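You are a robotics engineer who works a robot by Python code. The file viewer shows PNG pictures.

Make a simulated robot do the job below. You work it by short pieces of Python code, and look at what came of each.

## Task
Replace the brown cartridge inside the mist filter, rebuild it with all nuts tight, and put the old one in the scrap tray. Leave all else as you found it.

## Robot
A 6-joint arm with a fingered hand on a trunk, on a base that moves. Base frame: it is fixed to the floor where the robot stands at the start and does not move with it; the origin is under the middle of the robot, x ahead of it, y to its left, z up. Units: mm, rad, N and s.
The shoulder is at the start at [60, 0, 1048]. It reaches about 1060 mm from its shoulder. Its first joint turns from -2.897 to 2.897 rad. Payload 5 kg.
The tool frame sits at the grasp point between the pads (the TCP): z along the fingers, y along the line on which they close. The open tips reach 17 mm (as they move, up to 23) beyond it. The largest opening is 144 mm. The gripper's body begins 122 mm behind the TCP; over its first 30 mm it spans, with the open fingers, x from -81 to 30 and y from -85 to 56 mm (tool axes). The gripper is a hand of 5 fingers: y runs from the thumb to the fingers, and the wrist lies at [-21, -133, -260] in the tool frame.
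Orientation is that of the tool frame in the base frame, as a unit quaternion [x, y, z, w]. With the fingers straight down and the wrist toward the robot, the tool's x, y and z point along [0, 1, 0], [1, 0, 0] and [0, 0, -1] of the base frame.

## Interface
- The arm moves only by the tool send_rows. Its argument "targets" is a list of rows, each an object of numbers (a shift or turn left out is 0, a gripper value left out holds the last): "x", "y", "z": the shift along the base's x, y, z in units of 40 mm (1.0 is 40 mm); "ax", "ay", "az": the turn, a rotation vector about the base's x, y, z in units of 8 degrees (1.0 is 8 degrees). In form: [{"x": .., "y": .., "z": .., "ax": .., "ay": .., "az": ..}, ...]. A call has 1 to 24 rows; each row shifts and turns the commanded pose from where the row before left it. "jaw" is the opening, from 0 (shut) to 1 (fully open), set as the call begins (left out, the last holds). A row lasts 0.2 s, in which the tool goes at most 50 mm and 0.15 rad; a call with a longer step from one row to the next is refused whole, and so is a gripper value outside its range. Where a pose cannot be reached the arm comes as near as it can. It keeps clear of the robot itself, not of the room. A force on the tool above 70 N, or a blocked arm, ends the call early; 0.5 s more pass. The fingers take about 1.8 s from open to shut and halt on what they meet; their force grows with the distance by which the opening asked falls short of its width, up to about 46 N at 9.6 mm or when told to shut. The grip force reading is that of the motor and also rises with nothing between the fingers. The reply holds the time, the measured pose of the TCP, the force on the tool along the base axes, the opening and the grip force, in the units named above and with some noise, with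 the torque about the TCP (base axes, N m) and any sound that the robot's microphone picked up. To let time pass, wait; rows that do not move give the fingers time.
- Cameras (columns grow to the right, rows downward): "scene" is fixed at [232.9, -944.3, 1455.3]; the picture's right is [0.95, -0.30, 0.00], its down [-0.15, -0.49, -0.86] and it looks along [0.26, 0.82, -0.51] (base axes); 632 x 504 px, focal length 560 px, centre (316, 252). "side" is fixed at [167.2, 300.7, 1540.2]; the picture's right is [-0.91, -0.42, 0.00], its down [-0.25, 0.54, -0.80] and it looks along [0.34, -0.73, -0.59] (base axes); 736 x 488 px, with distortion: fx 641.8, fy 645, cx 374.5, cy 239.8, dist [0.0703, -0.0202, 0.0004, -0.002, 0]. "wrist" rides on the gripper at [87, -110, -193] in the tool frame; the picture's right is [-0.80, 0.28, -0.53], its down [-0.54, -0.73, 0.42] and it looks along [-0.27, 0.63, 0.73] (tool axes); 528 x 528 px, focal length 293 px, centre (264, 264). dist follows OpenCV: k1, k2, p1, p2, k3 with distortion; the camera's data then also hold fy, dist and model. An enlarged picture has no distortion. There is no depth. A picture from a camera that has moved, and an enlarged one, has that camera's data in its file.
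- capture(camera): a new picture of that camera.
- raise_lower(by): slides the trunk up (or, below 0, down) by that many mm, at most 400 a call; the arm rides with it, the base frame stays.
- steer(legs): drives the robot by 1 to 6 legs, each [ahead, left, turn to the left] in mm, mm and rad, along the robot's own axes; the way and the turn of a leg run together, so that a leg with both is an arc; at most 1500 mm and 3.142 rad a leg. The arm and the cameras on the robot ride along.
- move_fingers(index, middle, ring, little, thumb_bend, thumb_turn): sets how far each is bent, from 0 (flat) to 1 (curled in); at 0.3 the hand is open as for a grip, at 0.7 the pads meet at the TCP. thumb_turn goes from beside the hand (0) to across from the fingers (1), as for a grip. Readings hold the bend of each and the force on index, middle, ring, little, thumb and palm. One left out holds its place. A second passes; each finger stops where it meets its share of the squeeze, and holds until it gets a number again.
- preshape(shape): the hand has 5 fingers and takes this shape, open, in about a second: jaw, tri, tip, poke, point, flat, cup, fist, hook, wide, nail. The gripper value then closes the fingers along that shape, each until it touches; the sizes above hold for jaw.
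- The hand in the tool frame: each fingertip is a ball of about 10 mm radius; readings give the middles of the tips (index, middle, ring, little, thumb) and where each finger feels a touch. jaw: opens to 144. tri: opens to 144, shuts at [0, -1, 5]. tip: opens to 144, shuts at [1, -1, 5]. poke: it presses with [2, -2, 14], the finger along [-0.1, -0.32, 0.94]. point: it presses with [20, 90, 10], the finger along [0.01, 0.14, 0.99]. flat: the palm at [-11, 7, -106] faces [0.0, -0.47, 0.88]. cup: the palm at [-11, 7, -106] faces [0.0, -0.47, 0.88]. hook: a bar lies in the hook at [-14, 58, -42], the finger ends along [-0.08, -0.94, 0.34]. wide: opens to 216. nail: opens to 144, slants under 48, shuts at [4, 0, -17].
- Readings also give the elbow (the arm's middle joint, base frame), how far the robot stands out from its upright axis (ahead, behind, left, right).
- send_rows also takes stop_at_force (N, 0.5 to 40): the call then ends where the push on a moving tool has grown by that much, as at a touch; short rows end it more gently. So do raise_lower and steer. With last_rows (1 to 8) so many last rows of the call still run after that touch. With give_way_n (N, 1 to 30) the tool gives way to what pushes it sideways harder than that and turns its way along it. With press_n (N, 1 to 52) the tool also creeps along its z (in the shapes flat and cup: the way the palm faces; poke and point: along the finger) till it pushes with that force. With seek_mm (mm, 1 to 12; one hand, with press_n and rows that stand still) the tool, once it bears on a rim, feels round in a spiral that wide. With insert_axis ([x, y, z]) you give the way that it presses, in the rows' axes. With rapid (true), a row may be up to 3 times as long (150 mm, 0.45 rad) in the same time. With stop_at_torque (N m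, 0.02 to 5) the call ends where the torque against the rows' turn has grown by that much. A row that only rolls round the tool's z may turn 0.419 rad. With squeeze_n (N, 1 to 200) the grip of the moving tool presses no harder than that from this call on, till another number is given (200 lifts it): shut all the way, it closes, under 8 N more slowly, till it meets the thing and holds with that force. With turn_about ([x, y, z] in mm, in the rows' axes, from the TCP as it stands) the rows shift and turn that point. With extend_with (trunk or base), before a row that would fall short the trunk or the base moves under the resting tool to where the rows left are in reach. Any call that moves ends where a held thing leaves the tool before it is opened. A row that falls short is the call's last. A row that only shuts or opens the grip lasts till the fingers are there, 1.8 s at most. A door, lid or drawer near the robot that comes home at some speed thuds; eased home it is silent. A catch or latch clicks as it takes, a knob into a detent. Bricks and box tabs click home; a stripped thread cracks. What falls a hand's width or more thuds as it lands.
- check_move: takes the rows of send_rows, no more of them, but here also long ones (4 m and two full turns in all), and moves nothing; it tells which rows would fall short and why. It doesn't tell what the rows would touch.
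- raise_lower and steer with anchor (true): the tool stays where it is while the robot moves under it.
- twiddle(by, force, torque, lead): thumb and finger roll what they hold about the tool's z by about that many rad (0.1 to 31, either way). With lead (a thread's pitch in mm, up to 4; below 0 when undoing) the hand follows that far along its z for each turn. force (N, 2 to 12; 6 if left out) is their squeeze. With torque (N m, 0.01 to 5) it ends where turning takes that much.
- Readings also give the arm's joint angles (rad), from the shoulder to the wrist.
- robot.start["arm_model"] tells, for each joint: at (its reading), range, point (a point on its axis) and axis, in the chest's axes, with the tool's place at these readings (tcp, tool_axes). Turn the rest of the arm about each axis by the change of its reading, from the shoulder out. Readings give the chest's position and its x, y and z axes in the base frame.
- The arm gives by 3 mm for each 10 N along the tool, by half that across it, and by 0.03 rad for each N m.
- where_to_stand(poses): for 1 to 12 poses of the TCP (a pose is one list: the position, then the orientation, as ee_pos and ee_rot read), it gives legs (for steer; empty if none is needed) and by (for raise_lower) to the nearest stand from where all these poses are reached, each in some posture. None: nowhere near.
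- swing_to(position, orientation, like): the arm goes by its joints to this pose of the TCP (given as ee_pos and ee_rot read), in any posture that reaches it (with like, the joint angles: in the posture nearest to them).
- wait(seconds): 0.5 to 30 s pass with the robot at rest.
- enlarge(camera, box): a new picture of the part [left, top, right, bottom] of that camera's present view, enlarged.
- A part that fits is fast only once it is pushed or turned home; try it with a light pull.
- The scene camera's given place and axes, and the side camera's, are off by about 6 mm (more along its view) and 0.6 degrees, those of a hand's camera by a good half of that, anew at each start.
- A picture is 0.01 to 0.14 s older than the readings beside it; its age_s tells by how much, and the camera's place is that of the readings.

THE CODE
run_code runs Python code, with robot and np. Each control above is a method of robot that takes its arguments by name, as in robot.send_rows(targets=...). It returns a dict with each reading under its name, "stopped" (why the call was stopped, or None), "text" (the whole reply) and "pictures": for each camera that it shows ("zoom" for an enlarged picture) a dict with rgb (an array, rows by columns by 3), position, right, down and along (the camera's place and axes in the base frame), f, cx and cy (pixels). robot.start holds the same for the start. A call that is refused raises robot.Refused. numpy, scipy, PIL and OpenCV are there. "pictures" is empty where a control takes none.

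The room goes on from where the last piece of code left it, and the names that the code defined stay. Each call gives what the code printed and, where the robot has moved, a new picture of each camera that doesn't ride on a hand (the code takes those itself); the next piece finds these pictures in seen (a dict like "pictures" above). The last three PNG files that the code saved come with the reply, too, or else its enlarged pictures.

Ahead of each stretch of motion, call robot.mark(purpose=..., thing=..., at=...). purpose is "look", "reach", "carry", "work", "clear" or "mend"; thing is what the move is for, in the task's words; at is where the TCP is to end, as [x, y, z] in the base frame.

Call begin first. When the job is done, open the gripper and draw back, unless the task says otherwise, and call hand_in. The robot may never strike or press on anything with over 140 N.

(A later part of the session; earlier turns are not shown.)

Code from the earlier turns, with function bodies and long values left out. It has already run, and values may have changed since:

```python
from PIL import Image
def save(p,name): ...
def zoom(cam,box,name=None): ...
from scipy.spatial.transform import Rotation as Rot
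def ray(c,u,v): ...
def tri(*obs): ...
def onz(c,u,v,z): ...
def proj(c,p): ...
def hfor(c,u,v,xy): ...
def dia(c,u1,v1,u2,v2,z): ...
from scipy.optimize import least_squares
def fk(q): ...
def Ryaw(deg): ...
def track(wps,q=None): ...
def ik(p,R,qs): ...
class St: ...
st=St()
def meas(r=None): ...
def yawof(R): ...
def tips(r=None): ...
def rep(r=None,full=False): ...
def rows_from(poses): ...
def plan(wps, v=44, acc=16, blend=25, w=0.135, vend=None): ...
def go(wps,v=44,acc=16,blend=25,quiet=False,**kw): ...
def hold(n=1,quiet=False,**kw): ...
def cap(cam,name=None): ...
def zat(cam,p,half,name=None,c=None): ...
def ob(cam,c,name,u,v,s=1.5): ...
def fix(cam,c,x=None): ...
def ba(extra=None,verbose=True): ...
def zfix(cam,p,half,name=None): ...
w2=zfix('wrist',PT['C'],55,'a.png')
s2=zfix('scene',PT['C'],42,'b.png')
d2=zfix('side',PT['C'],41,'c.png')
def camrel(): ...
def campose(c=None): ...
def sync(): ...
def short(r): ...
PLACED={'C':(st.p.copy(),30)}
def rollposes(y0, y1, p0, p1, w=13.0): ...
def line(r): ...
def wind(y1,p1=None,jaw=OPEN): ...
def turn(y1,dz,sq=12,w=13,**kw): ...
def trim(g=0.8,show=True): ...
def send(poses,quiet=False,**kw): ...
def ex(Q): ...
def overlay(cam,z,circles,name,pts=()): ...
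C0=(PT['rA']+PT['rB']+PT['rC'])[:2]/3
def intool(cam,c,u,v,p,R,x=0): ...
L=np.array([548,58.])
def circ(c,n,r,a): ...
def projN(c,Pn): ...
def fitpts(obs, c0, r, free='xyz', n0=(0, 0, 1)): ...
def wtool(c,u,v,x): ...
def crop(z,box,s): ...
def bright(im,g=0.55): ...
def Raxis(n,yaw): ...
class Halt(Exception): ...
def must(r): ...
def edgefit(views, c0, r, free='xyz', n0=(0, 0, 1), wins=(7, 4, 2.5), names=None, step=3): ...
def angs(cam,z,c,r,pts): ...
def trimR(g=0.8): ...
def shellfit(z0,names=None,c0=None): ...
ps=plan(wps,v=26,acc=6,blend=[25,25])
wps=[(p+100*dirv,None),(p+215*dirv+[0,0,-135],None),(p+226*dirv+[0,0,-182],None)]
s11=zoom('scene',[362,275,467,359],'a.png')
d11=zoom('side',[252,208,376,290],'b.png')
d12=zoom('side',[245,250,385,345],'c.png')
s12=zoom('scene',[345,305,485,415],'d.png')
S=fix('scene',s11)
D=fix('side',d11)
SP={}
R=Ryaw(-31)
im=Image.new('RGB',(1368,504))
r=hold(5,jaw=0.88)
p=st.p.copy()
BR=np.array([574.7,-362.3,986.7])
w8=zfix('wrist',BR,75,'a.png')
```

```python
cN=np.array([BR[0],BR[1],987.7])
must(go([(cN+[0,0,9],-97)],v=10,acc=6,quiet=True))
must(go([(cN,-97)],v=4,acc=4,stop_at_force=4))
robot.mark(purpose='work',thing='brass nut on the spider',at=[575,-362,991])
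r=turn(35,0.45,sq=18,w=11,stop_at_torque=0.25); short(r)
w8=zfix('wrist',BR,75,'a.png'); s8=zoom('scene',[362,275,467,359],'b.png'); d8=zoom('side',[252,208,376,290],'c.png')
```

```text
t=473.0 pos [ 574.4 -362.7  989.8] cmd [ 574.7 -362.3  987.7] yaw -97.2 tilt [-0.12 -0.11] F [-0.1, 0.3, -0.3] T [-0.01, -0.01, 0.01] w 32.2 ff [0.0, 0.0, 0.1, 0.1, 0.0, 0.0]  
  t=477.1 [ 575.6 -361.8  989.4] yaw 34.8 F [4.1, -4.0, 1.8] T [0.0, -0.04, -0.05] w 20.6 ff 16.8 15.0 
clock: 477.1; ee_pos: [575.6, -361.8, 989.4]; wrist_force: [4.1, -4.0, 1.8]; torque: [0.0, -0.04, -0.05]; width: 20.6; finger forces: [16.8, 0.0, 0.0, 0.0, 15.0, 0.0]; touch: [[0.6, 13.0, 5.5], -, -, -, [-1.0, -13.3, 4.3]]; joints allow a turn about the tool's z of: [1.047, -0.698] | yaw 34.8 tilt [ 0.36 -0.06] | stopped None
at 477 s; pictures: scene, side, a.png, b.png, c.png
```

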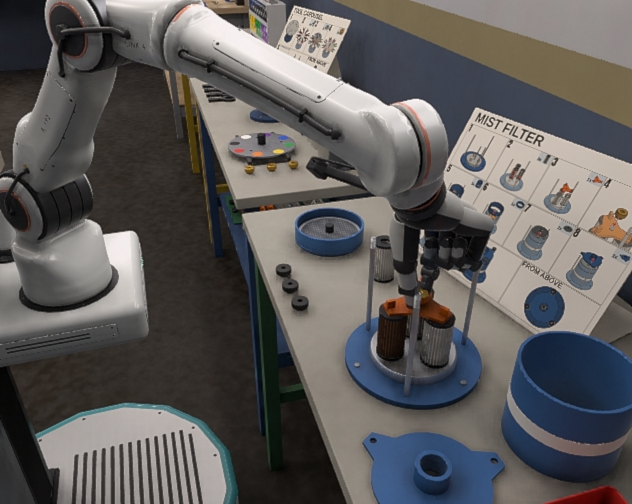

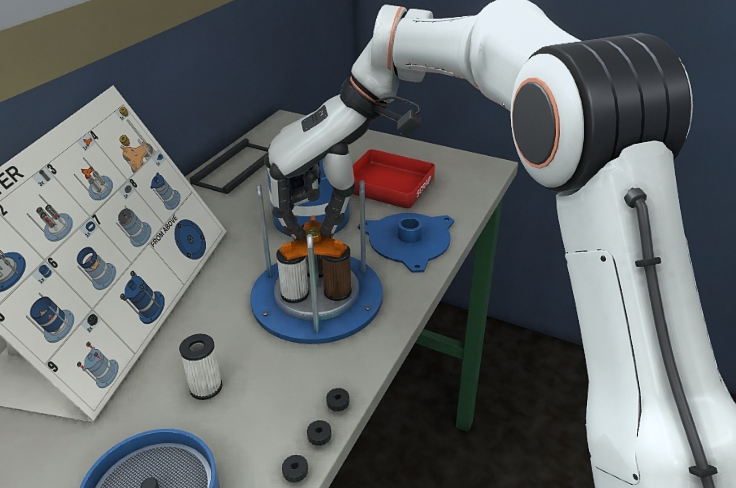

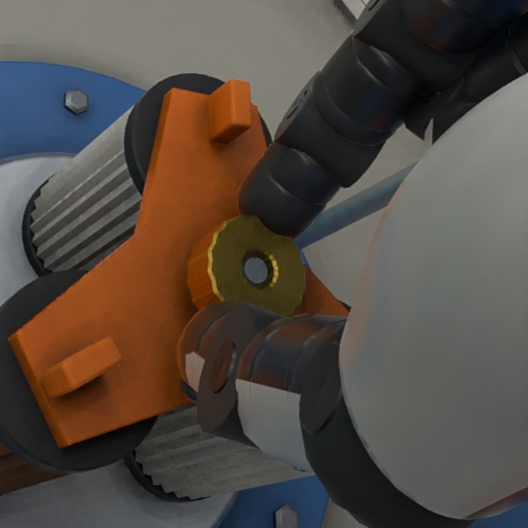

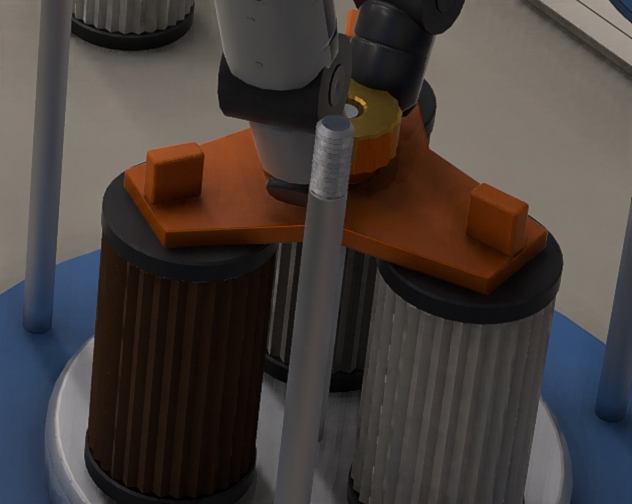

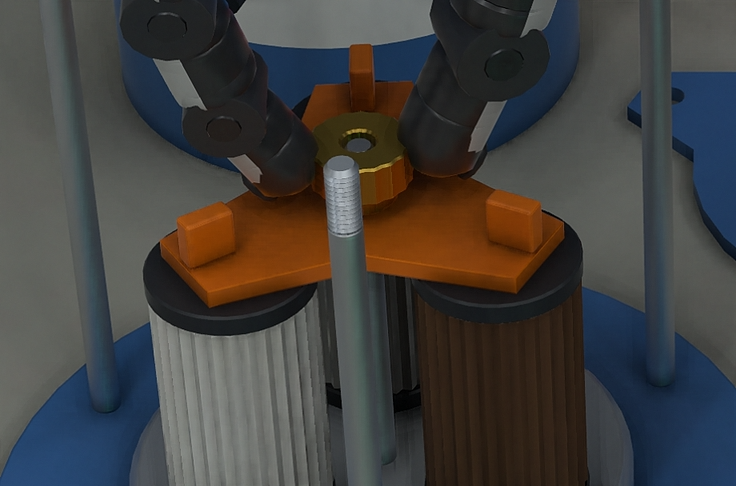

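```python
def hopwind(y1,p1,jaw=0.215,h=10):
    y0=yawof(st.R); s=np.sign(y1-y0); p0=st.p.copy(); p1=np.array(p1,float); up=(p0+p1)/2+[0,0,h]
    ps=[(p0,st.R.copy()),(p0+[0,0,h*0.55],Ryaw(y0+s*2.5)),(up,Ryaw(y0+s*10))]
    L=abs(y1-y0)-20; n=int(np.ceil(L/15.5))
    ps+=[(up,Ryaw(y0+s*(10+L*(k+1)/n))) for k in range(n)]
    ps+=[(p1+[0,0,h*0.6],Ryaw(y1-s*2.5)),(p1,Ryaw(y1))]
    r=send(ps,quiet=True,jaw=jaw); line(r); return r
for k in range(8):
    must(hopwind(-97,st.p+([0.5,-0.5,-0.7] if k==0 else [0,0,-0.1]))); r=must(turn(35,0.45,sq=15,w=12,stop_at_torque=0.3))
    if np.linalg.norm(r['wrist_force'])>9: break
else:
    r=go([(st.p+[0,0,20],None)],v=4,acc=3,stop_at_force=4); short(r)
w8=zfix('wrist',BR,75,'a.png'); s8=zoom('scene',[362,265,467,349],'b.png'); d8=zoom('side',[252,198,376,280],'c.png')
```

```text
t=482.2 [ 574.9 -362.7  987.4] yaw -97.1 F [0.1, -0.2, 0.3] T [-0.01, 0.0, -0.02] w 30.9 ff 0.0 0.0 
  t=486.6 [ 574.8 -362.5  987.5] yaw 35.0 F [2.1, 1.3, 0.4] T [0.0, -0.08, -0.01] w 19.3 ff 15.7 13.6 
  t=490.7 [ 574.4 -361.7  989.9] yaw -97.0 F [0.7, 0.8, 0.1] T [0.01, -0.02, 0.01] w 32.9 ff 0.1 0.0 
  t=494.6 [ 574.  -362.9  989.1] yaw 35.0 F [3.0, 0.1, 0.0] T [0.01, -0.02, 0.01] w 22.1 ff 13.7 11.4 
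  t=498.8 [ 574.5 -362.2  989.3] yaw -96.9 F [-0.1, 0.1, 0.0] T [-0.02, 0.01, 0.0] w 30.9 ff 0.0 0.0 
  t=502.9 [ 574.4 -362.6  989. ] yaw 35.0 F [3.3, 0.3, -0.2] T [0.01, -0.05, -0.03] w 19.1 ff 16.8 13.4 
  t=507.2 [ 574.9 -362.7  989.1] yaw -96.9 F [0.5, 0.5, -0.3] T [-0.03, 0.0, 0.01] w 30.2 ff 0.1 0.0 
  t=511.4 [ 575.2 -362.1  989.3] yaw 35.2 F [1.7, 1.1, 0.6] T [0.03, -0.01, -0.06] w 21.9 ff 14.3 11.8 
  t=515.5 [ 576.4 -361.9  990.6] yaw -97.1 F [-0.2, 0.4, -0.1] T [0.02, 0.0, 0.0] w 34.4 ff 0.0 0.1 
  t=519.4 [ 574.6 -362.   990.9] yaw 35.2 F [3.5, 0.2, 0.0] T [0.05, -0.04, -0.01] w 23.2 ff 14.7 11.6 
  t=523.3 [ 574.4 -361.8  990.8] yaw -96.9 F [-0.1, -0.1, 1.0] T [-0.03, -0.04, -0.05] w 29.1 ff 0.0 0.1 
  t=527.2 [ 575.6 -363.6  991.4] yaw 35.3 F [2.3, -0.3, 0.0] T [0.02, -0.05, -0.01] w 20.5 ff 14.7 12.2 
  t=531.4 [ 574.6 -361.6  990.8] yaw -96.7 F [-0.2, -0.3, -0.3] T [-0.01, 0.0, 0.01] w 32.9 ff 0.1 0.2 
  t=535.5 [ 574.6 -361.9  991.2] yaw 35.1 F [-1.4, 2.5, -0.3] T [0.05, -0.05, -0.03] w 20.2 ff 14.0 12.9 
  t=539.8 [ 574.3 -361.7  991.1] yaw -96.9 F [0.3, -0.2, 0.0] T [0.01, -0.02, 0.03] w 30.9 ff 0.0 0.1 
  t=544.0 [ 574.3 -361.8  991. ] yaw 35.2 F [1.4, 1.0, -0.6] T [0.02, -0.05, -0.03] w 18.0 ff 15.4 13.5 
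t=545.5 pos [ 574.1 -361.5 1010.8] cmd [ 575.2  -362.8  1010.35] yaw 35.2 tilt [ 0.15 -0.21] F [0.0, -0.6, 0.0] T [0.0, -0.01, 0.03] w 17.9 ff [14.7, 0.0, 0.0, 0.1, 14.6, 0.0]  
clock: 545.5; ee_pos: [574.1, -361.5, 1010.8]; wrist_force: [0.0, -0.6, 0.0]; torque: [0.0, -0.01, 0.03]; width: 17.9; finger forces: [14.7, 0.0, 0.0, 0.1, 14.6, 0.0]; touch: [[1.2, 11.5, 6.0], -, -, -, [0.5, -13.1, 4.2]]; joints allow a turn about the tool's z of: [3.491, -0.698] | yaw 35.2 tilt [ 0.15 -0.21] | stopped None
at 546 s; pictures: scene, side, a.png, b.png, c.png
```

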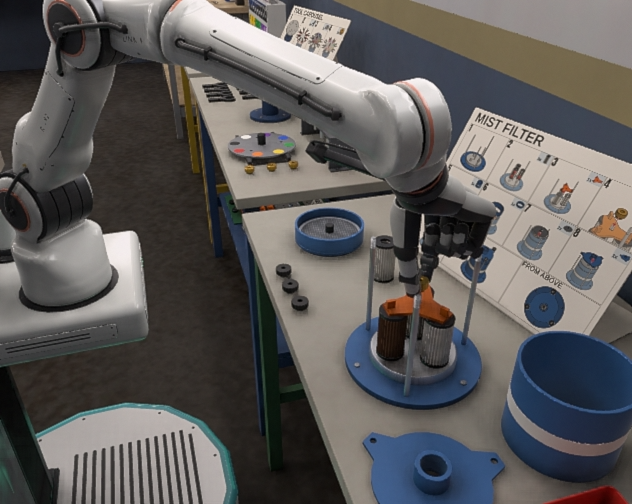

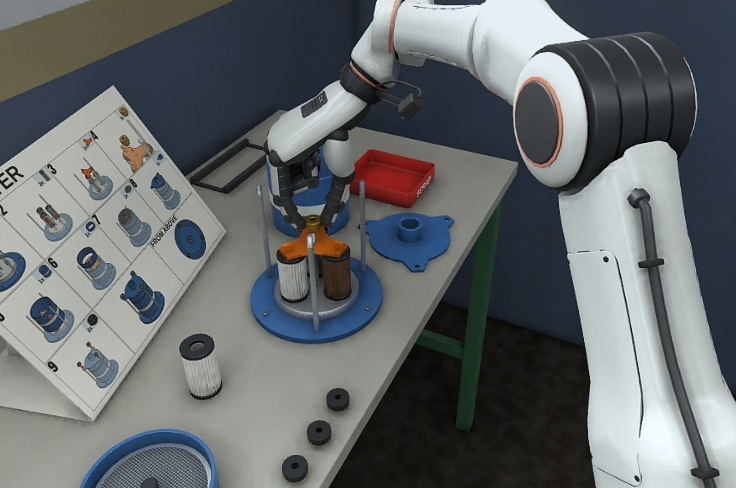

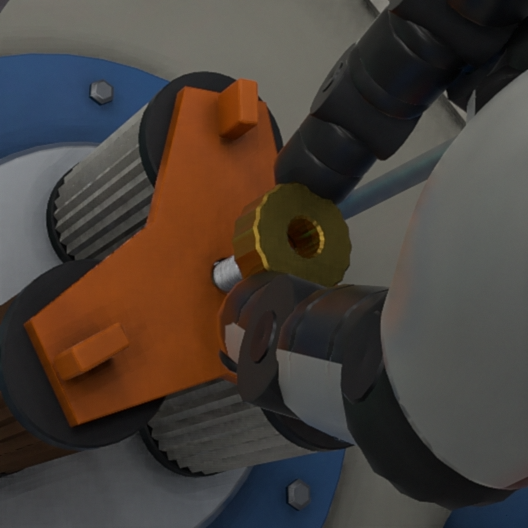

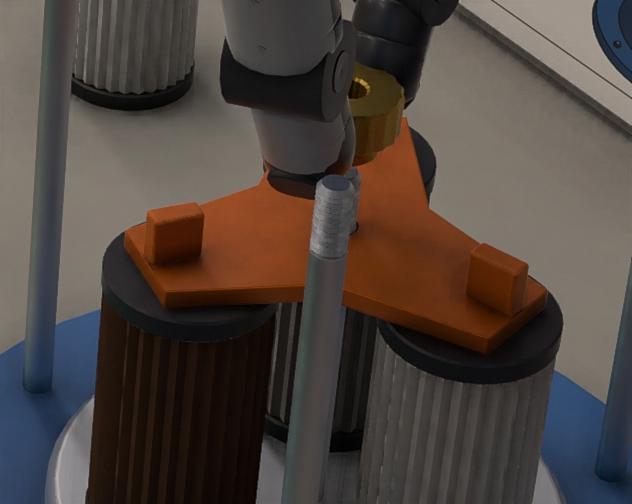

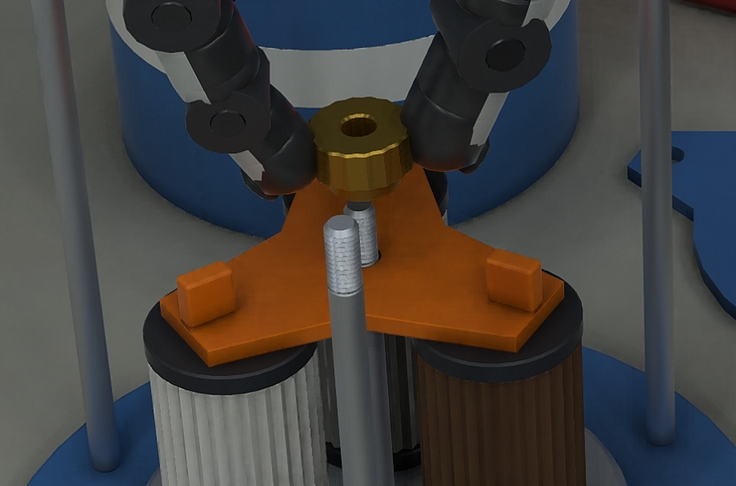

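```python
p,R=meas()
for nme,uv,xs in [('index DIP',(222,122),(9,)),('index PIP',(168,15),(10,)),('thumb IP',(503,52),(11,))]:
    print(nme,[intool('side',d8,*uv,p,R,x).round() for x in xs])
dd=zoom('side',[235,130,400,250]);save(dd,'a.png'); pp,RR=p,R
s=np.array([510,-150.])
robot.mark(purpose='carry',thing='brass nut',at=[510,-150,880])
p=st.p.copy()
must(go([((p[0],p[1],1085),33),((s[0],s[1],1085),30),((s[0],s[1],885),30)],blend=[16,70]))
r=go([((s[0],s[1],872),30)],v=2.5,acc=2.5,stop_at_force=2.5); short(r)
PLACED['brass']=(st.p.copy(),30)
w8=zfix('wrist',st.p,55,'b.png')
```

```text
index DIP [array([  9.,  32., -10.])]
index PIP [array([ 10.,  42., -42.])]
thumb IP [array([ 11., -36., -23.])]
t=549.2 pos [ 507.5 -148.6  887.3] cmd [ 510. -150.  885.] yaw 30.2 tilt [ 0.26 -0.02] F [0.1, -0.7, -1.2] T [-0.05, 0.0, -0.07] w 17.9 ff [14.5, 0.1, 0.1, 0.1, 14.5, 0.1]  
t=550.8 pos [ 508.7 -147.8  878.3] cmd [ 510.   -150.    878.26] yaw 30.2 tilt [ 0.26 -0.02] F [-0.7, -0.7, -0.3] T [0.01, 0.03, -0.03] w 18.2 ff [15.0, 0.1, 0.0, 0.1, 14.6, 0.0] STOP: stopped in row 6: the force on the tool changed by as much as was asked; the commanded pose now lies on the row's line, as far along as the tool got
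clock: 550.8; ee_pos: [508.7, -147.8, 878.3]; wrist_force: [-0.7, -0.7, -0.3]; torque: [0.01, 0.03, -0.03]; width: 18.2; finger forces: [15.0, 0.1, 0.0, 0.1, 14.6, 0.0]; touch: [[2.0, 11.6, 6.1], -, -, -, [1.3, -13.1, 3.9]]; joints allow a turn about the tool's z of: [0.698, -1.222]; stopped in row 6: the force on the tool changed by as much as was asked; the commanded pose now lies on the row's line, as far along as the tool got | yaw 30.2 tilt [ 0.26 -0.02] | stopped stopped in row 6: the force on the tool changed by as much as was asked; the commanded pose now lies on the row's line, as far along as the tool got
at 551 s; pictures: scene, side, a.png, b.png
```

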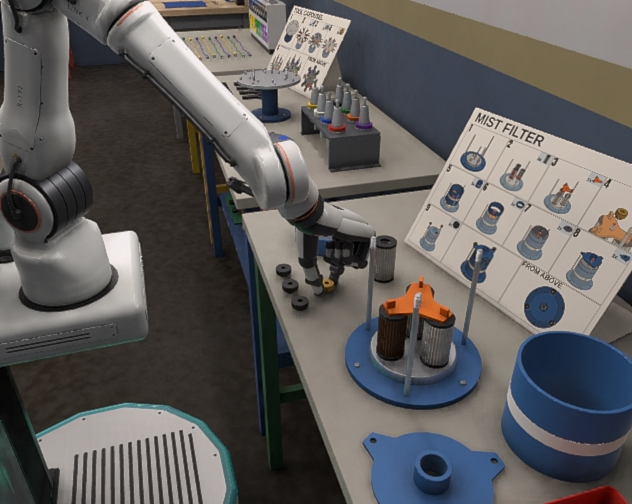

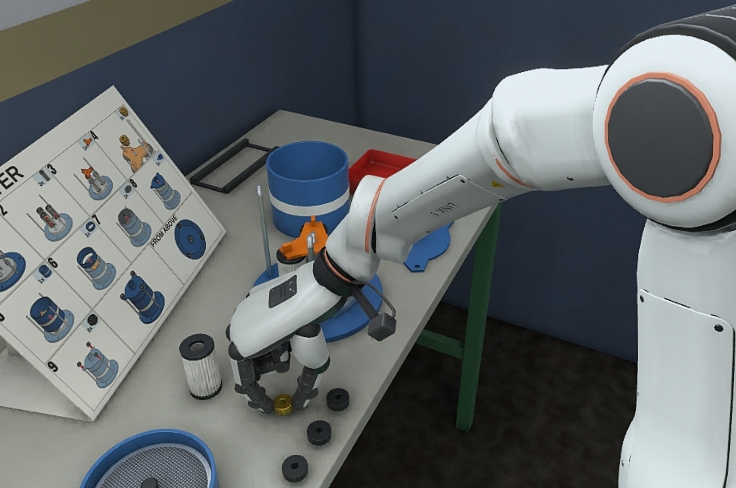

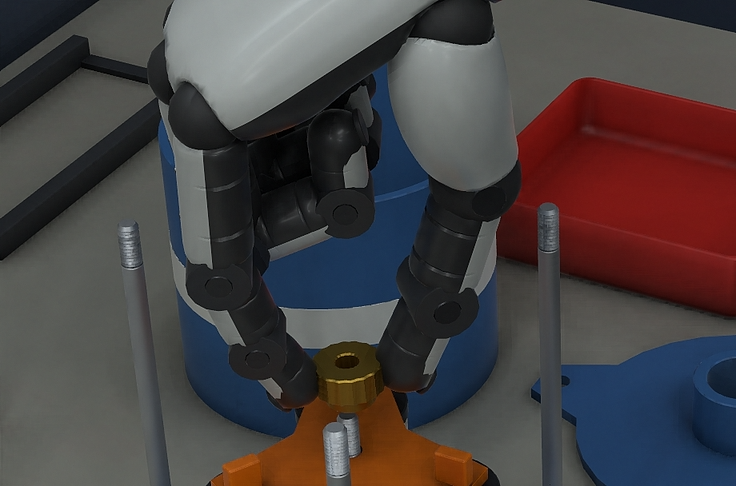

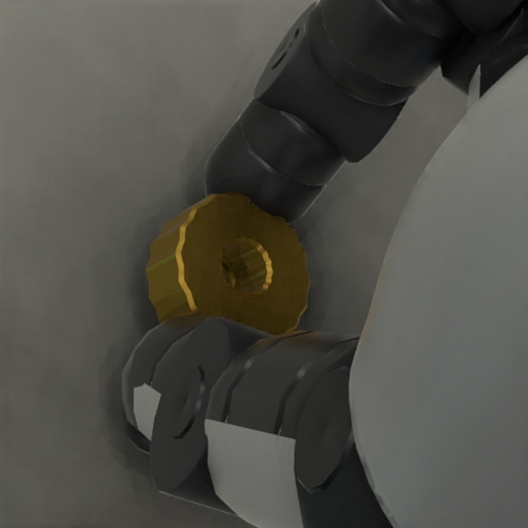

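```python
robot.mark(purpose='clear',thing='brass nut',at=[510,-150,900])
hold(1,jaw=0.24)
trim(0.6)
a=np.radians(-61.3); TB=np.array([BR[0]+43*np.cos(a),BR[1]+43*np.sin(a),982.9])
robot.mark(purpose='reach',thing='orange spider',at=[595,-400,985])
p=st.p.copy()
must(go([((p[0],p[1],930),30)],v=25,acc=12,quiet=True))
must(go([((p[0],p[1],1085),30),((TB[0],TB[1],1085),28.7),((TB[0],TB[1],1008),28.7)],blend=[60,22],jaw=0.11))
trim(0.7); trimR(0.7); print(st.r['fingertips'])
w8=zfix('wrist',TB,75,'a.png'); s8=zfix('scene',[510,-150,880],42,'b.png'); d8=zfix('side',[510,-150,880],41,'c.png'); print(proj(fix('wrist',w8),SP['tS']))
```

```text
t=552.3 pos [ 508.9 -147.9  878.6] cmd [ 510.   -150.    878.26] yaw 30.2 tilt [ 0.26 -0.02] F [0.3, 0.0, 0.0] T [-0.01, 0.01, 0.01] w 33.4 ff [0.1, 0.0, 0.1, 0.0, 0.1, 0.0]  
trim [-1.34  1.87  0.39]
t=557.3 pos [ 594.6 -402.2 1007.2] cmd [ 595.35 -400.02 1008.  ] yaw 29.1 tilt [ 0.2  -0.12] F [-0.2, 0.1, -0.5] T [-0.03, -0.01, 0.04] w 14.7 ff [0.1, 0.0, 0.0, 0.0, 0.0, 0.1]  
trim [ 0.14 -2.04 -1.31]
trimR [-0.01 -0.23  0.36]
[[0.5, 17.9, 6.1], [-11.8, -4.7, -66.0], [-34.7, -9.9, -76.9], [-51.9, -11.2, -88.3], [-0.1, -19.5, 5.2]]
[267.89 265.96]
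at 557 s; pictures: scene, side, a.png, b.png, c.png
```

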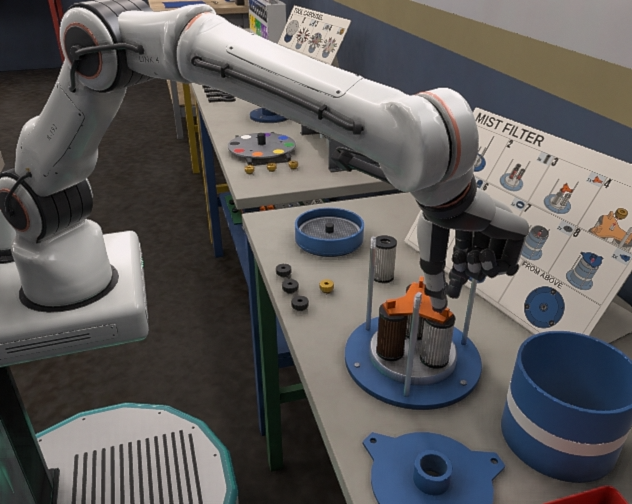

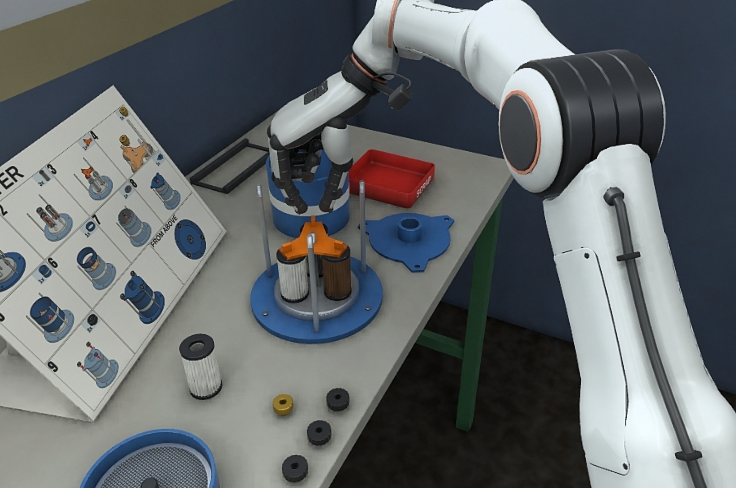

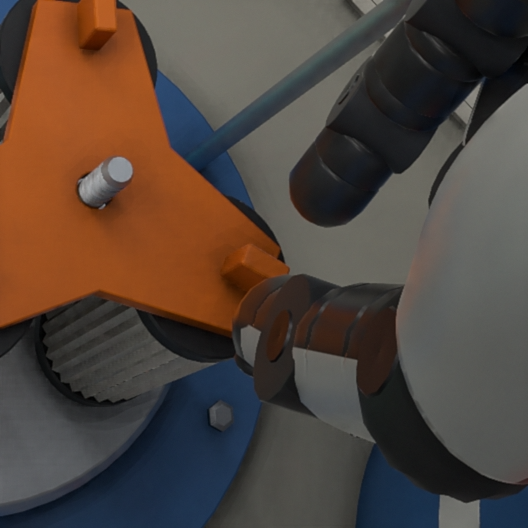

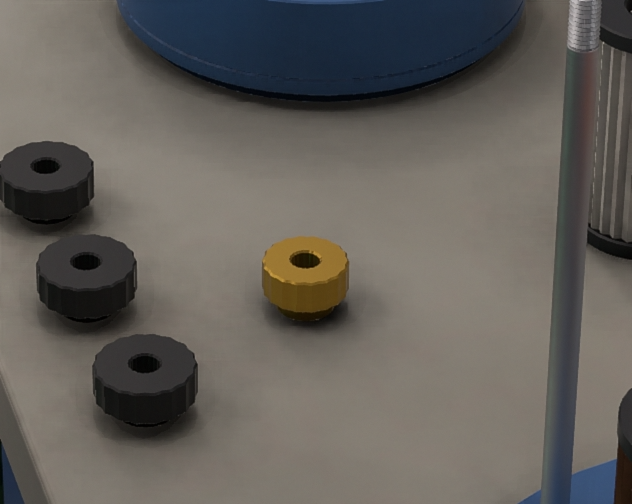

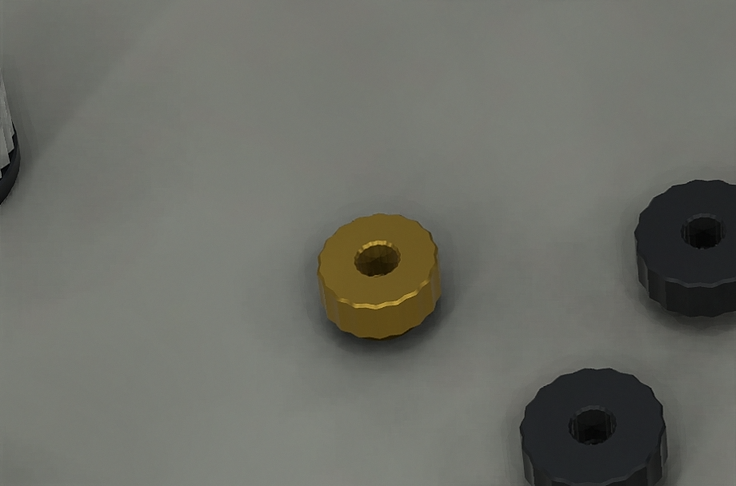

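```python
BT,_=tri((fix('scene',s8),305,260),(fix('side',d8),378,258)); print('brass on table',BT)
r=go([((TB[0],TB[1],992),28.7)],v=8,acc=5,quiet=True)
r=go([((TB[0],TB[1],982),28.7)],v=2,acc=2,stop_at_force=3.5); short(r)
r=hold(5,jaw=0,squeeze_n=25); short(r); print(r['fingertips'])
SPI=dict(grip=st.p.copy(),meas=(meas()[0]+campose()[0])/2)
ws0=zoom('wrist',[170,230,320,380],'a.png')
robot.mark(purpose='carry',thing='orange spider',at=[437,-759,883])
r=must(go([(st.p+[0,0,8],None)],v=2.5,acc=2,stop_at_force=6)); short(r)
ws1=zoom('wrist',[170,230,320,380],'b.png'); d8=zoom('side',[252,198,376,280],'c.png'); s8=zoom('scene',[362,265,467,349])
```

```text
brass on table [ 507.11 -149.29  877.09]
t=559.8 pos [ 596.9 -398.9  984. ] cmd [ 595.35 -400.02  982.  ] yaw 28.6 tilt [0.22 0.14] F [0.1, 0.5, 0.6] T [-0.04, -0.04, -0.01] w 14.8 ff [1.1, 0.0, 0.0, 0.0, 0.1, 0.0]  
clock: 559.8; ee_pos: [596.9, -398.9, 984.0]; wrist_force: [0.1, 0.5, 0.6]; torque: [-0.04, -0.04, -0.01]; width: 14.8; finger forces: [1.1, 0.0, 0.0, 0.0, 0.1, 0.0]; touch: [[1.9, 14.8, 14.1], -, -, -, -]; joints allow a turn about the tool's z of: [1.047, -0.698] | yaw 28.6 tilt [0.22 0.14] | stopped None
t=561.3 pos [ 594.8 -397.6  984.6] cmd [ 595.35 -400.02  982.  ] yaw 28.2 tilt [0.43 0.28] F [1.3, -0.4, 4.3] T [0.06, -0.1, -0.09] w 0.1 ff [24.8, 0.0, 0.1, 0.0, 25.3, 0.1]  
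clock: 561.3; ee_pos: [594.8, -397.6, 984.6]; wrist_force: [1.3, -0.4, 4.3]; mean force: [0.46, -0.17, 3.33]; torque: [0.06, -0.1, -0.09]; width: 0.1; finger forces: [24.8, 0.0, 0.1, 0.0, 25.3, 0.1]; touch: [[4.8, 14.6, 17.1], -, -, -, [2.0, -9.3, 10.8]]; joints allow a turn about the tool's z of: [1.047, -0.698] | yaw 28.2 tilt [0.43 0.28] | stopped None
[[1.9, 12.0, 7.5], [-12.6, -5.6, -77.1], [-34.9, -9.7, -86.7], [-51.3, -9.6, -96.4], [0.3, -10.5, 3.9]]
t=562.6 pos [ 596.8 -397.9  990.3] cmd [ 595.35 -400.02  990.  ] yaw 28.4 tilt [0.22 0.14] F [0.3, -0.1, -0.9] T [0.01, 0.02, -0.07] w 0.1 ff [15.4, 0.0, 0.1, 0.0, 18.6, 0.1]  
clock: 562.6; ee_pos: [596.8, -397.9, 990.3]; wrist_force: [0.3, -0.1, -0.9]; torque: [0.01, 0.02, -0.07]; width: 0.1; finger forces: [15.4, 0.0, 0.1, 0.0, 18.6, 0.1]; touch: [[3.9, 12.4, 14.8], -, -, -, [1.1, -8.9, 10.5]]; joints allow a turn about the tool's z of: [1.047, -0.698] | yaw 28.4 tilt [0.22 0.14] | stopped None
at 563 s; pictures: scene, side, a.png, b.png, c.png
```

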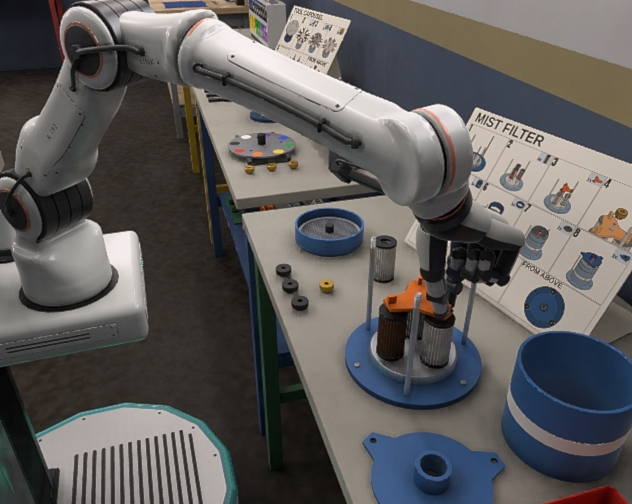

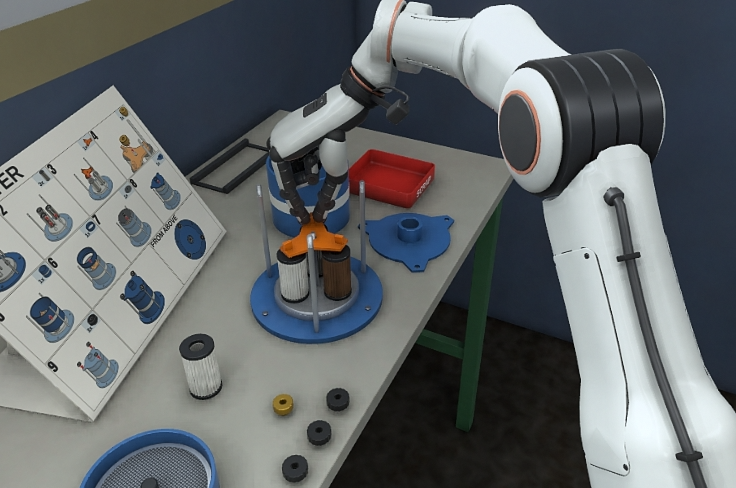

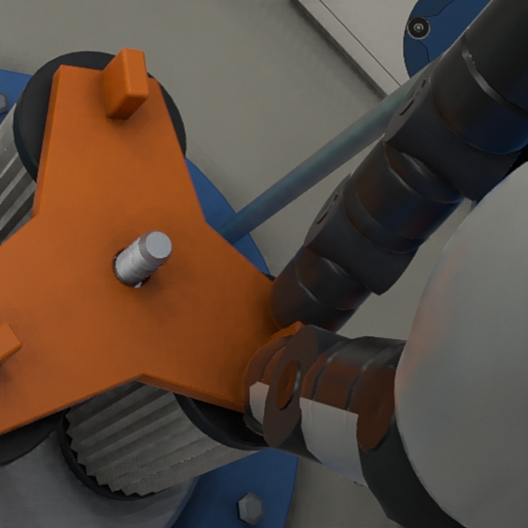

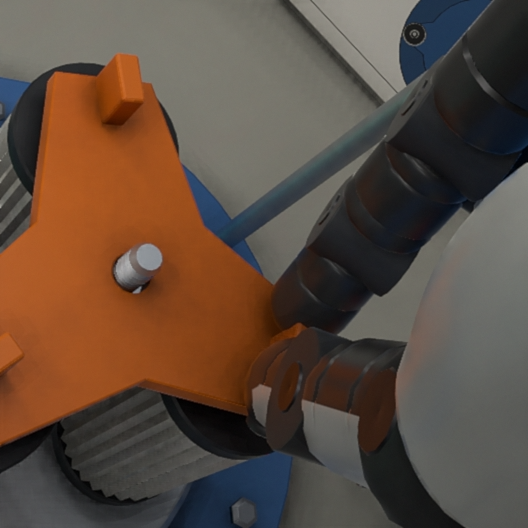

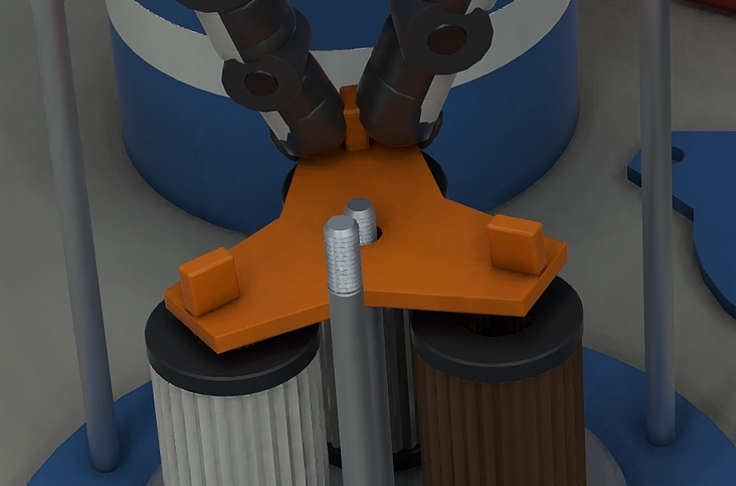

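```python
r=must(go([(st.p+[0,0,19],None)],v=4,acc=3,stop_at_force=5)); short(r)
ws2=zoom('wrist',[170,230,320,380]); ds2=zoom('side',[252,178,376,260]); SPI['p2']=st.p.copy()
p=st.p.copy(); L=np.array([440,-755.])
wps=[((p[0],p[1],1082),None),((530,-530,1075),0),((L[0],L[1],960),-35),((L[0],L[1],896),-35)]
ps=plan(wps,v=38,acc=11,blend=[20,50,35]); print(len(ps)); ck=robot.check_move(targets=rows_from(ps)[:24])['text']; print(ck)
if ck.startswith('every'):
    r=must(send(ps)); short(r)
    r=go([((L[0],L[1],875),-35)],v=2.5,acc=2.5,stop_at_force=2.5); short(r)
    SPI['put']=st.p.copy()
ws3=zoom('wrist',[170,230,320,380],'b.png'); d8=zfix('side',st.p,41,'c.png')
```

```text
t=564.0 pos [ 595.4 -399.3  998.5] cmd [ 595.35 -400.02  998.57] yaw 28.4 tilt [0.31 0.08] F [2.2, -0.4, 0.5] T [-0.03, -0.06, -0.07] w 1.0 ff [15.1, 0.1, 0.0, 0.0, 14.9, 0.0] STOP: stopped in row 5: the force on the tool changed by as much as was asked; the commanded pose now lies on the row's line, as far along as the tool got
Traceback (most recent call last):
  File "code71", line 2, in <module>
    r=must(go([(st.p+[0,0,19],None)],v=4,acc=3,stop_at_force=5)); short(r)
  File "code43", line 7, in must
    if r['stopped']: raise Halt(r['stopped'])
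                     ^^^^^^^^^^^^^^^^^^^^^^^^
Halt: stopped in row 5: the force on the tool changed by as much as was asked; the commanded pose now lies on the row's line, as far along as the tool got
at 564 s; pictures: scene, side
```

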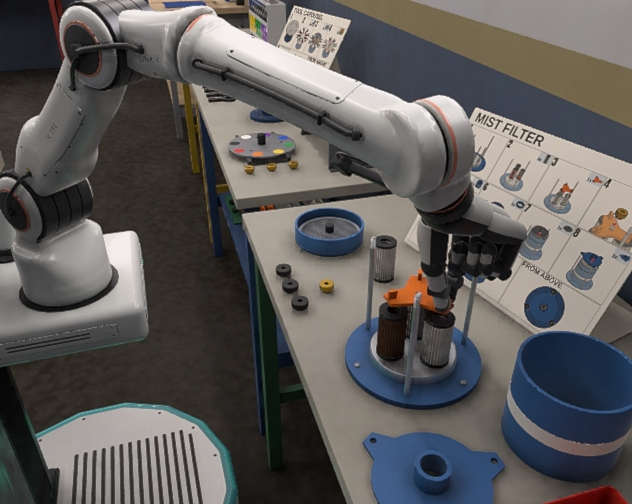

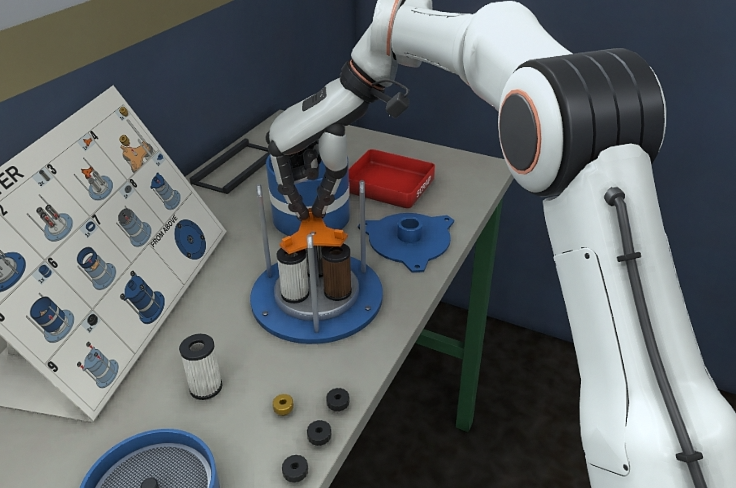

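```python
print(st.r['text'])
ws2=zoom('wrist',[170,230,320,380],'a.png'); ds2=zoom('side',[252,188,376,270],'b.png'); ss2=zoom('scene',[362,255,467,339],'c.png')
```

```text
clock: 564.0
ee_pos: [595.4, -399.3, 998.5]
ee_rot: [0.512, 0.859, 0.002, 0.002]
wrist_force: [2.2, -0.4, 0.5]
torque: [-0.03, -0.06, -0.07]
width: 1.0
finger_force: 16.6
shape: tip
bend: [0.67, 1.0, 1.0, 1.0, 0.7, 1.0]
finger forces: [15.1, 0.1, 0.0, 0.0, 14.9, 0.0]
fingertips: [[2.1, 11.7, 6.6], [-11.8, -3.7, -83.5], [-35.0, -6.2, -94.4], [-52.7, -7.1, -100.1], [-0.3, -10.8, 4.4]]
touch: [[5.9, 13.7, 16.0], -, -, -, [3.1, -10.6, 13.1]]
joint angles: [0.843, 0.607, 0.0, 1.196, 0.243, 1.478, -1.958]
elbow: [213.3, -174.7, 1317.1]
joints allow a turn about the tool's z of: [3.142, -0.698]
trunk travel left (down, up): [-457.0, 133.0]
robot x, y, heading: [0.0, 1.3, 0.001]
stands out: [670.0, 319.0, 319.0, 539.0]
chest position: [0.1, -1.8, 1048.7]
chest axes: [[1.0, 0.0, -0.0011], [0.0, 1.0, 0.001], [0.0011, -0.001, 1.0]]
stopped in row 5: the force on the tool changed by as much as was asked; the commanded pose now lies on the row's line, as far along as the tool got
at 564 s; pictures: a.png, b.png, c.png
```

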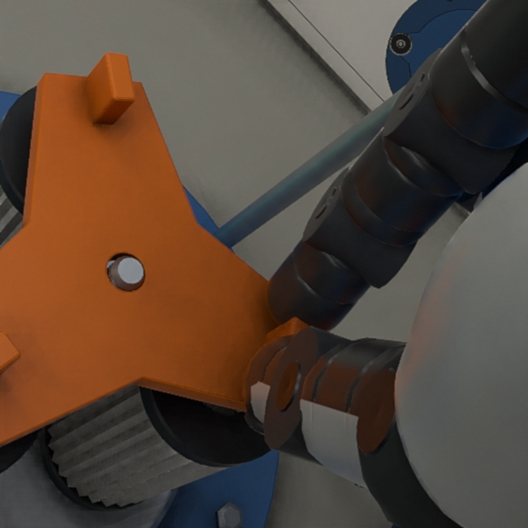

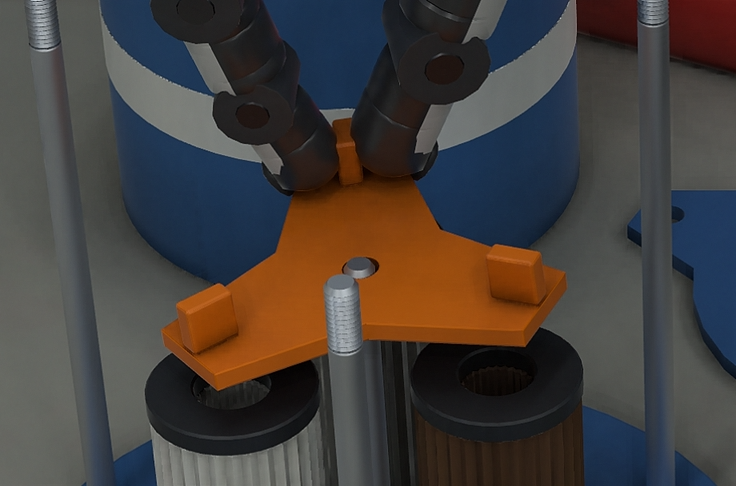

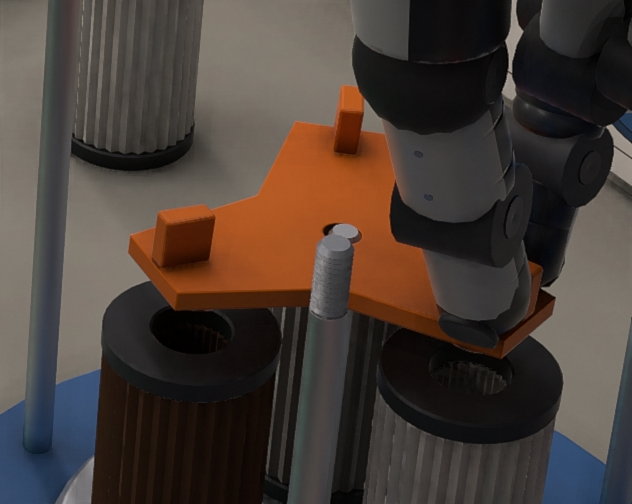

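```python
S=fix('scene',ss2);D=fix('side',ds2);Wc=fix('wrist',ws2)
pts={'W1':tri((S,129,236),(D,525,331)),'W2':tri((S,177,292),(D,566,275)),'N1':tri((S,297,122),(D,218,374),(Wc,44,74)),'N2':tri((D,160,327),(Wc,142,82))}
for k,v in pts.items(): print(k,v)
def rigid(A,B):
    a=A.mean(0);b=B.mean(0);R,_=Rot.align_vectors(B-b,A-a); return R,b-R.apply(a)
def spiderfit(obs,x0=None):
    c0=np.array([BR[0],BR[1],969.1])
    M={k:np.r_[51.8*np.cos(np.radians(a)),51.8*np.sin(np.radians(a)),0] for k,a in dict(W1=164.8,W2=192.8,N1=72.8,N2=44.8,S1=-75.2,S2=-47.2).items()}; M['hole']=np.zeros(3)
    for k,a in dict(nA=118.8,nB=-1.2,nC=238.8).items(): M[k]=np.r_[NOTCH*np.cos(np.radians(a)),NOTCH*np.sin(np.radians(a)),0]
    f=lambda x: np.concatenate([proj(c,x[:3]+Rot.from_rotvec(np.radians(x[3:])).apply(M[k]))-[u,v] for c,k,u,v in obs])
    s=least_squares(f,np.r_[c0+[0,0,15],0,0,0] if x0 is None else x0); print('spider',s.x,'rms %.1f'%np.sqrt(np.mean(s.fun**2))); return s.x
print('notch r',np.linalg.norm(onz(fix('side',d11),281,172,969.1)[:2]-BR[:2]),np.linalg.norm(onz(fix('side',d11),447,166,969.1)[:2]-BR[:2]))
NOTCH=22.0
x=spiderfit([(S,'W1',129,236),(S,'W2',177,292),(S,'N1',297,122),(S,'S1',502,343),(S,'S2',554,294),(D,'W1',525,331),(D,'W2',566,275),(D,'N1',218,374),(D,'N2',160,327),(D,'hole',360,268),(Wc,'N1',44,74),(Wc,'N2',142,82),(Wc,'hole',126,272)])
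print(st.R.T@x[3:])
```

```text
W1 (array([ 523.18, -351.78,  987.28]), [0.11340461902292338, 0.11340461902263628])
W2 (array([ 524.48, -376.19,  987.64]), [0.2836142446227617, 0.28361424462292684])
N1 (array([ 586.05, -311.83,  982.04]), [0.8432331855546922, 0.4673068994713075, 0.7906265639565381])
N2 (array([ 608.21, -322.77,  981.83]), [0.24669965535454041, 0.24669965535454771])
notch r 24.16653412076272 24.13153503608094
spider [ 574.01 -361.81  984.13   -0.96    3.66    3.72] rms 1.6
[ 3.67  0.92 -3.72]
at 564 s; pictures: none, as the robot has not moved
```

```python
NOTCH=24.1
Rc=Rot.from_rotvec(-np.radians([x[3],x[4],0])).as_matrix(); cc=x[:3]
p1=cc+Rc@(st.p-cc)+[0.7,-0.3,1.0]; R1=Rc@st.R
r=must(go([(p1,R1),(p1+[0,0,11],R1)],v=3,acc=3,blend=1,stop_at_force=7)); short(r)
ws2=zoom('wrist',[170,230,320,380],'a.png'); ds2=zoom('side',[252,178,376,260],'b.png'); SPI['p2']=st.p.copy()
p=st.p.copy(); L=np.array([440,-755.])
Rz=lambda d: Rot.from_rotvec([0,0,np.radians(d)]).as_matrix()
wps=[((p[0],p[1],1082),None),((530,-530,1075),Rz(-29)@R1),((L[0],L[1],960),Rz(-64)@R1),((L[0],L[1],896),Rz(-64)@R1)]
ps=plan(wps,v=38,acc=11,blend=[20,50,35]); print(len(ps)); ck=robot.check_move(targets=rows_from(ps)[:24])['text']; print(ck)
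```

```text
t=565.5 pos [ 594.4 -399.5 1011.6] cmd [ 595.1  -400.56 1011.27] yaw 28.8 tilt [3.51 0.98] F [0.1, -0.8, 0.6] T [-0.02, -0.02, 0.01] w 0.6 ff [10.6, 0.1, 0.1, 0.1, 13.0, 0.0]  
clock: 565.5; ee_pos: [594.4, -399.5, 1011.6]; wrist_force: [0.1, -0.8, 0.6]; torque: [-0.02, -0.02, 0.01]; width: 0.6; finger forces: [10.6, 0.1, 0.1, 0.1, 13.0, 0.0]; touch: [[3.3, 10.6, 14.9], -, -, -, [1.3, -7.8, 10.8]]; joints allow a turn about the tool's z of: [1.047, -0.698] | yaw 28.8 tilt [3.51 0.98] | stopped None
17
every row is in reach
fingertips at the last pose, as now bent (base frame): [[450.0, -759.0, 892.0], [427.0, -758.0, 981.0], [411.0, -775.0, 990.0], [399.0, -788.0, 997.0], [430.0, -748.0, 892.0]]
at 566 s; pictures: scene, side, a.png, b.png
```

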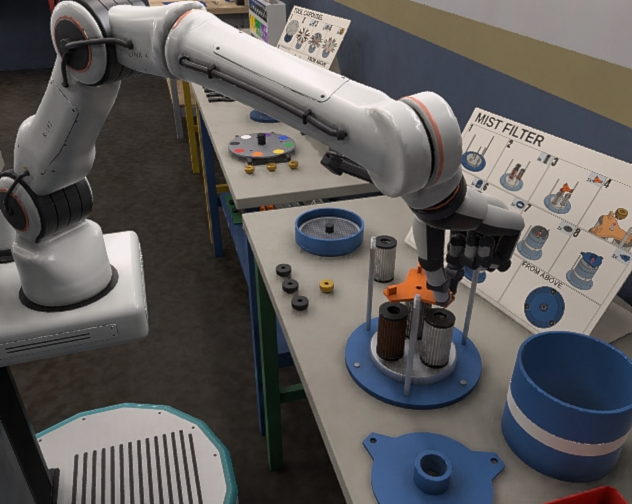

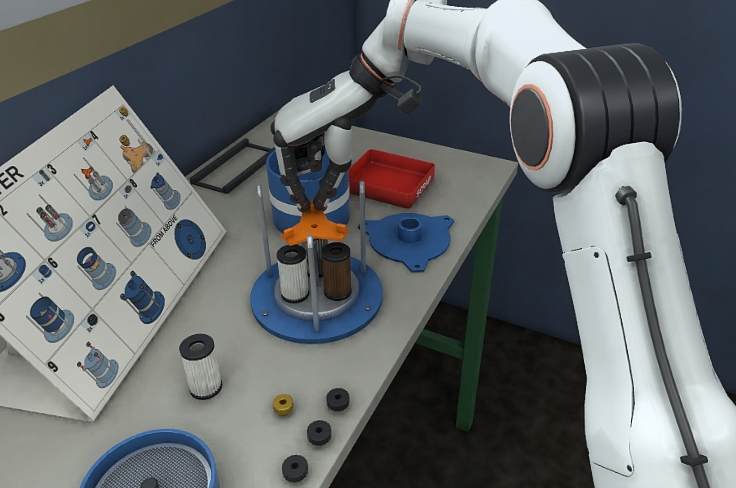

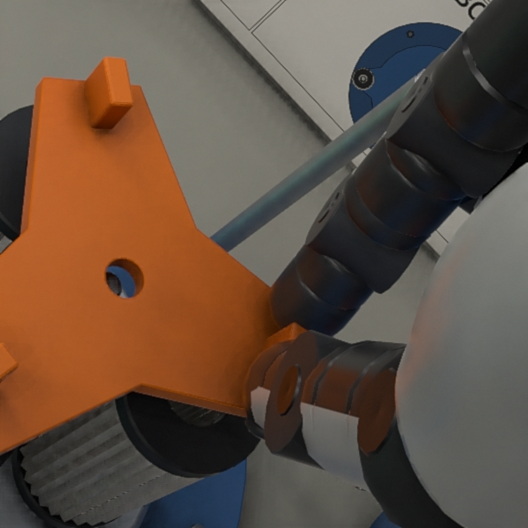

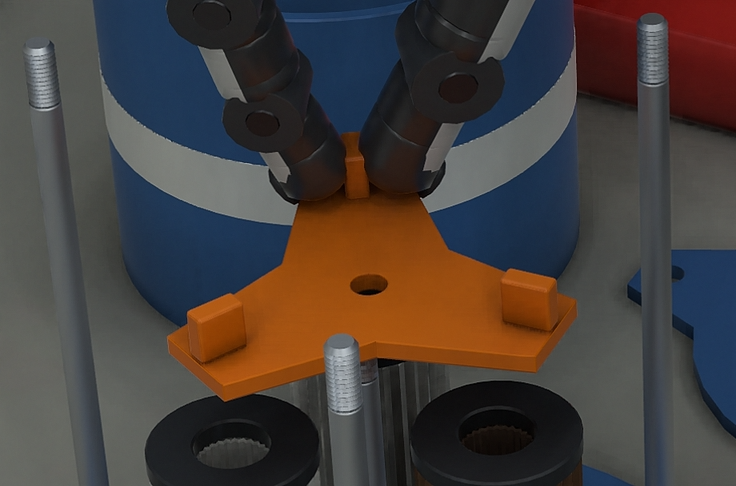

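```python
r=must(send(ps)); short(r)
ws3=zoom('wrist',[170,230,320,380],'a.png')
r=go([((L[0],L[1],875),None)],v=2.5,acc=2.5,stop_at_force=2.5); short(r)
SPI['put']=st.p.copy()
ws4=zoom('wrist',[170,230,320,380],'b.png'); d8=zfix('side',st.p,41,'c.png')
```

```text
t=569.4 pos [ 440.6 -755.4  898. ] cmd [ 440. -755.  896.] yaw -35.4 tilt [ 2.39 -2.89] F [0.4, -0.1, 0.9] T [-0.03, 0.0, 0.01] w 0.2 ff [13.7, 0.0, 0.0, 0.0, 15.1, 0.0]  
clock: 569.4; ee_pos: [440.6, -755.4, 898.0]; wrist_force: [0.4, -0.1, 0.9]; torque: [-0.03, 0.0, 0.01]; width: 0.2; finger forces: [13.7, 0.0, 0.0, 0.0, 15.1, 0.0]; touch: [[2.1, 11.0, 14.0], -, -, -, [0.5, -8.8, 11.3]]; joints allow a turn about the tool's z of: [1.571, -0.175] | yaw -35.4 tilt [ 2.39 -2.89] | stopped None
t=571.2 pos [ 441.3 -753.7  887. ] cmd [ 440.   -755.    886.98] yaw -35.4 tilt [ 2.39 -2.89] F [0.2, 0.8, -0.1] T [0.0, -0.01, 0.04] w 0.2 ff [11.4, 0.0, 0.0, 0.0, 12.5, 0.0] STOP: stopped in row 6: the force on the tool changed by as much as was asked; the commanded pose now lies on the row's line, as far along as the tool got
clock: 571.2; ee_pos: [441.3, -753.7, 887.0]; wrist_force: [0.2, 0.8, -0.1]; torque: [0.0, -0.01, 0.04]; width: 0.2; finger forces: [11.4, 0.0, 0.0, 0.0, 12.5, 0.0]; touch: [[1.2, 9.6, 13.3], -, -, -, [1.0, -8.3, 9.9]]; joints allow a turn about the tool's z of: [1.571, -0.175]; stopped in row 6: the force on the tool changed by as much as was asked; the commanded pose now lies on the row's line, as far along as the tool got | yaw -35.4 tilt [ 2.39 -2.89] | stopped stopped in row 6: the force on the tool changed by as much as was asked; the commanded pose now lies on the row's line, as far along as the tool got
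at 571 s; pictures: scene, side, a.png, b.png, c.png
```

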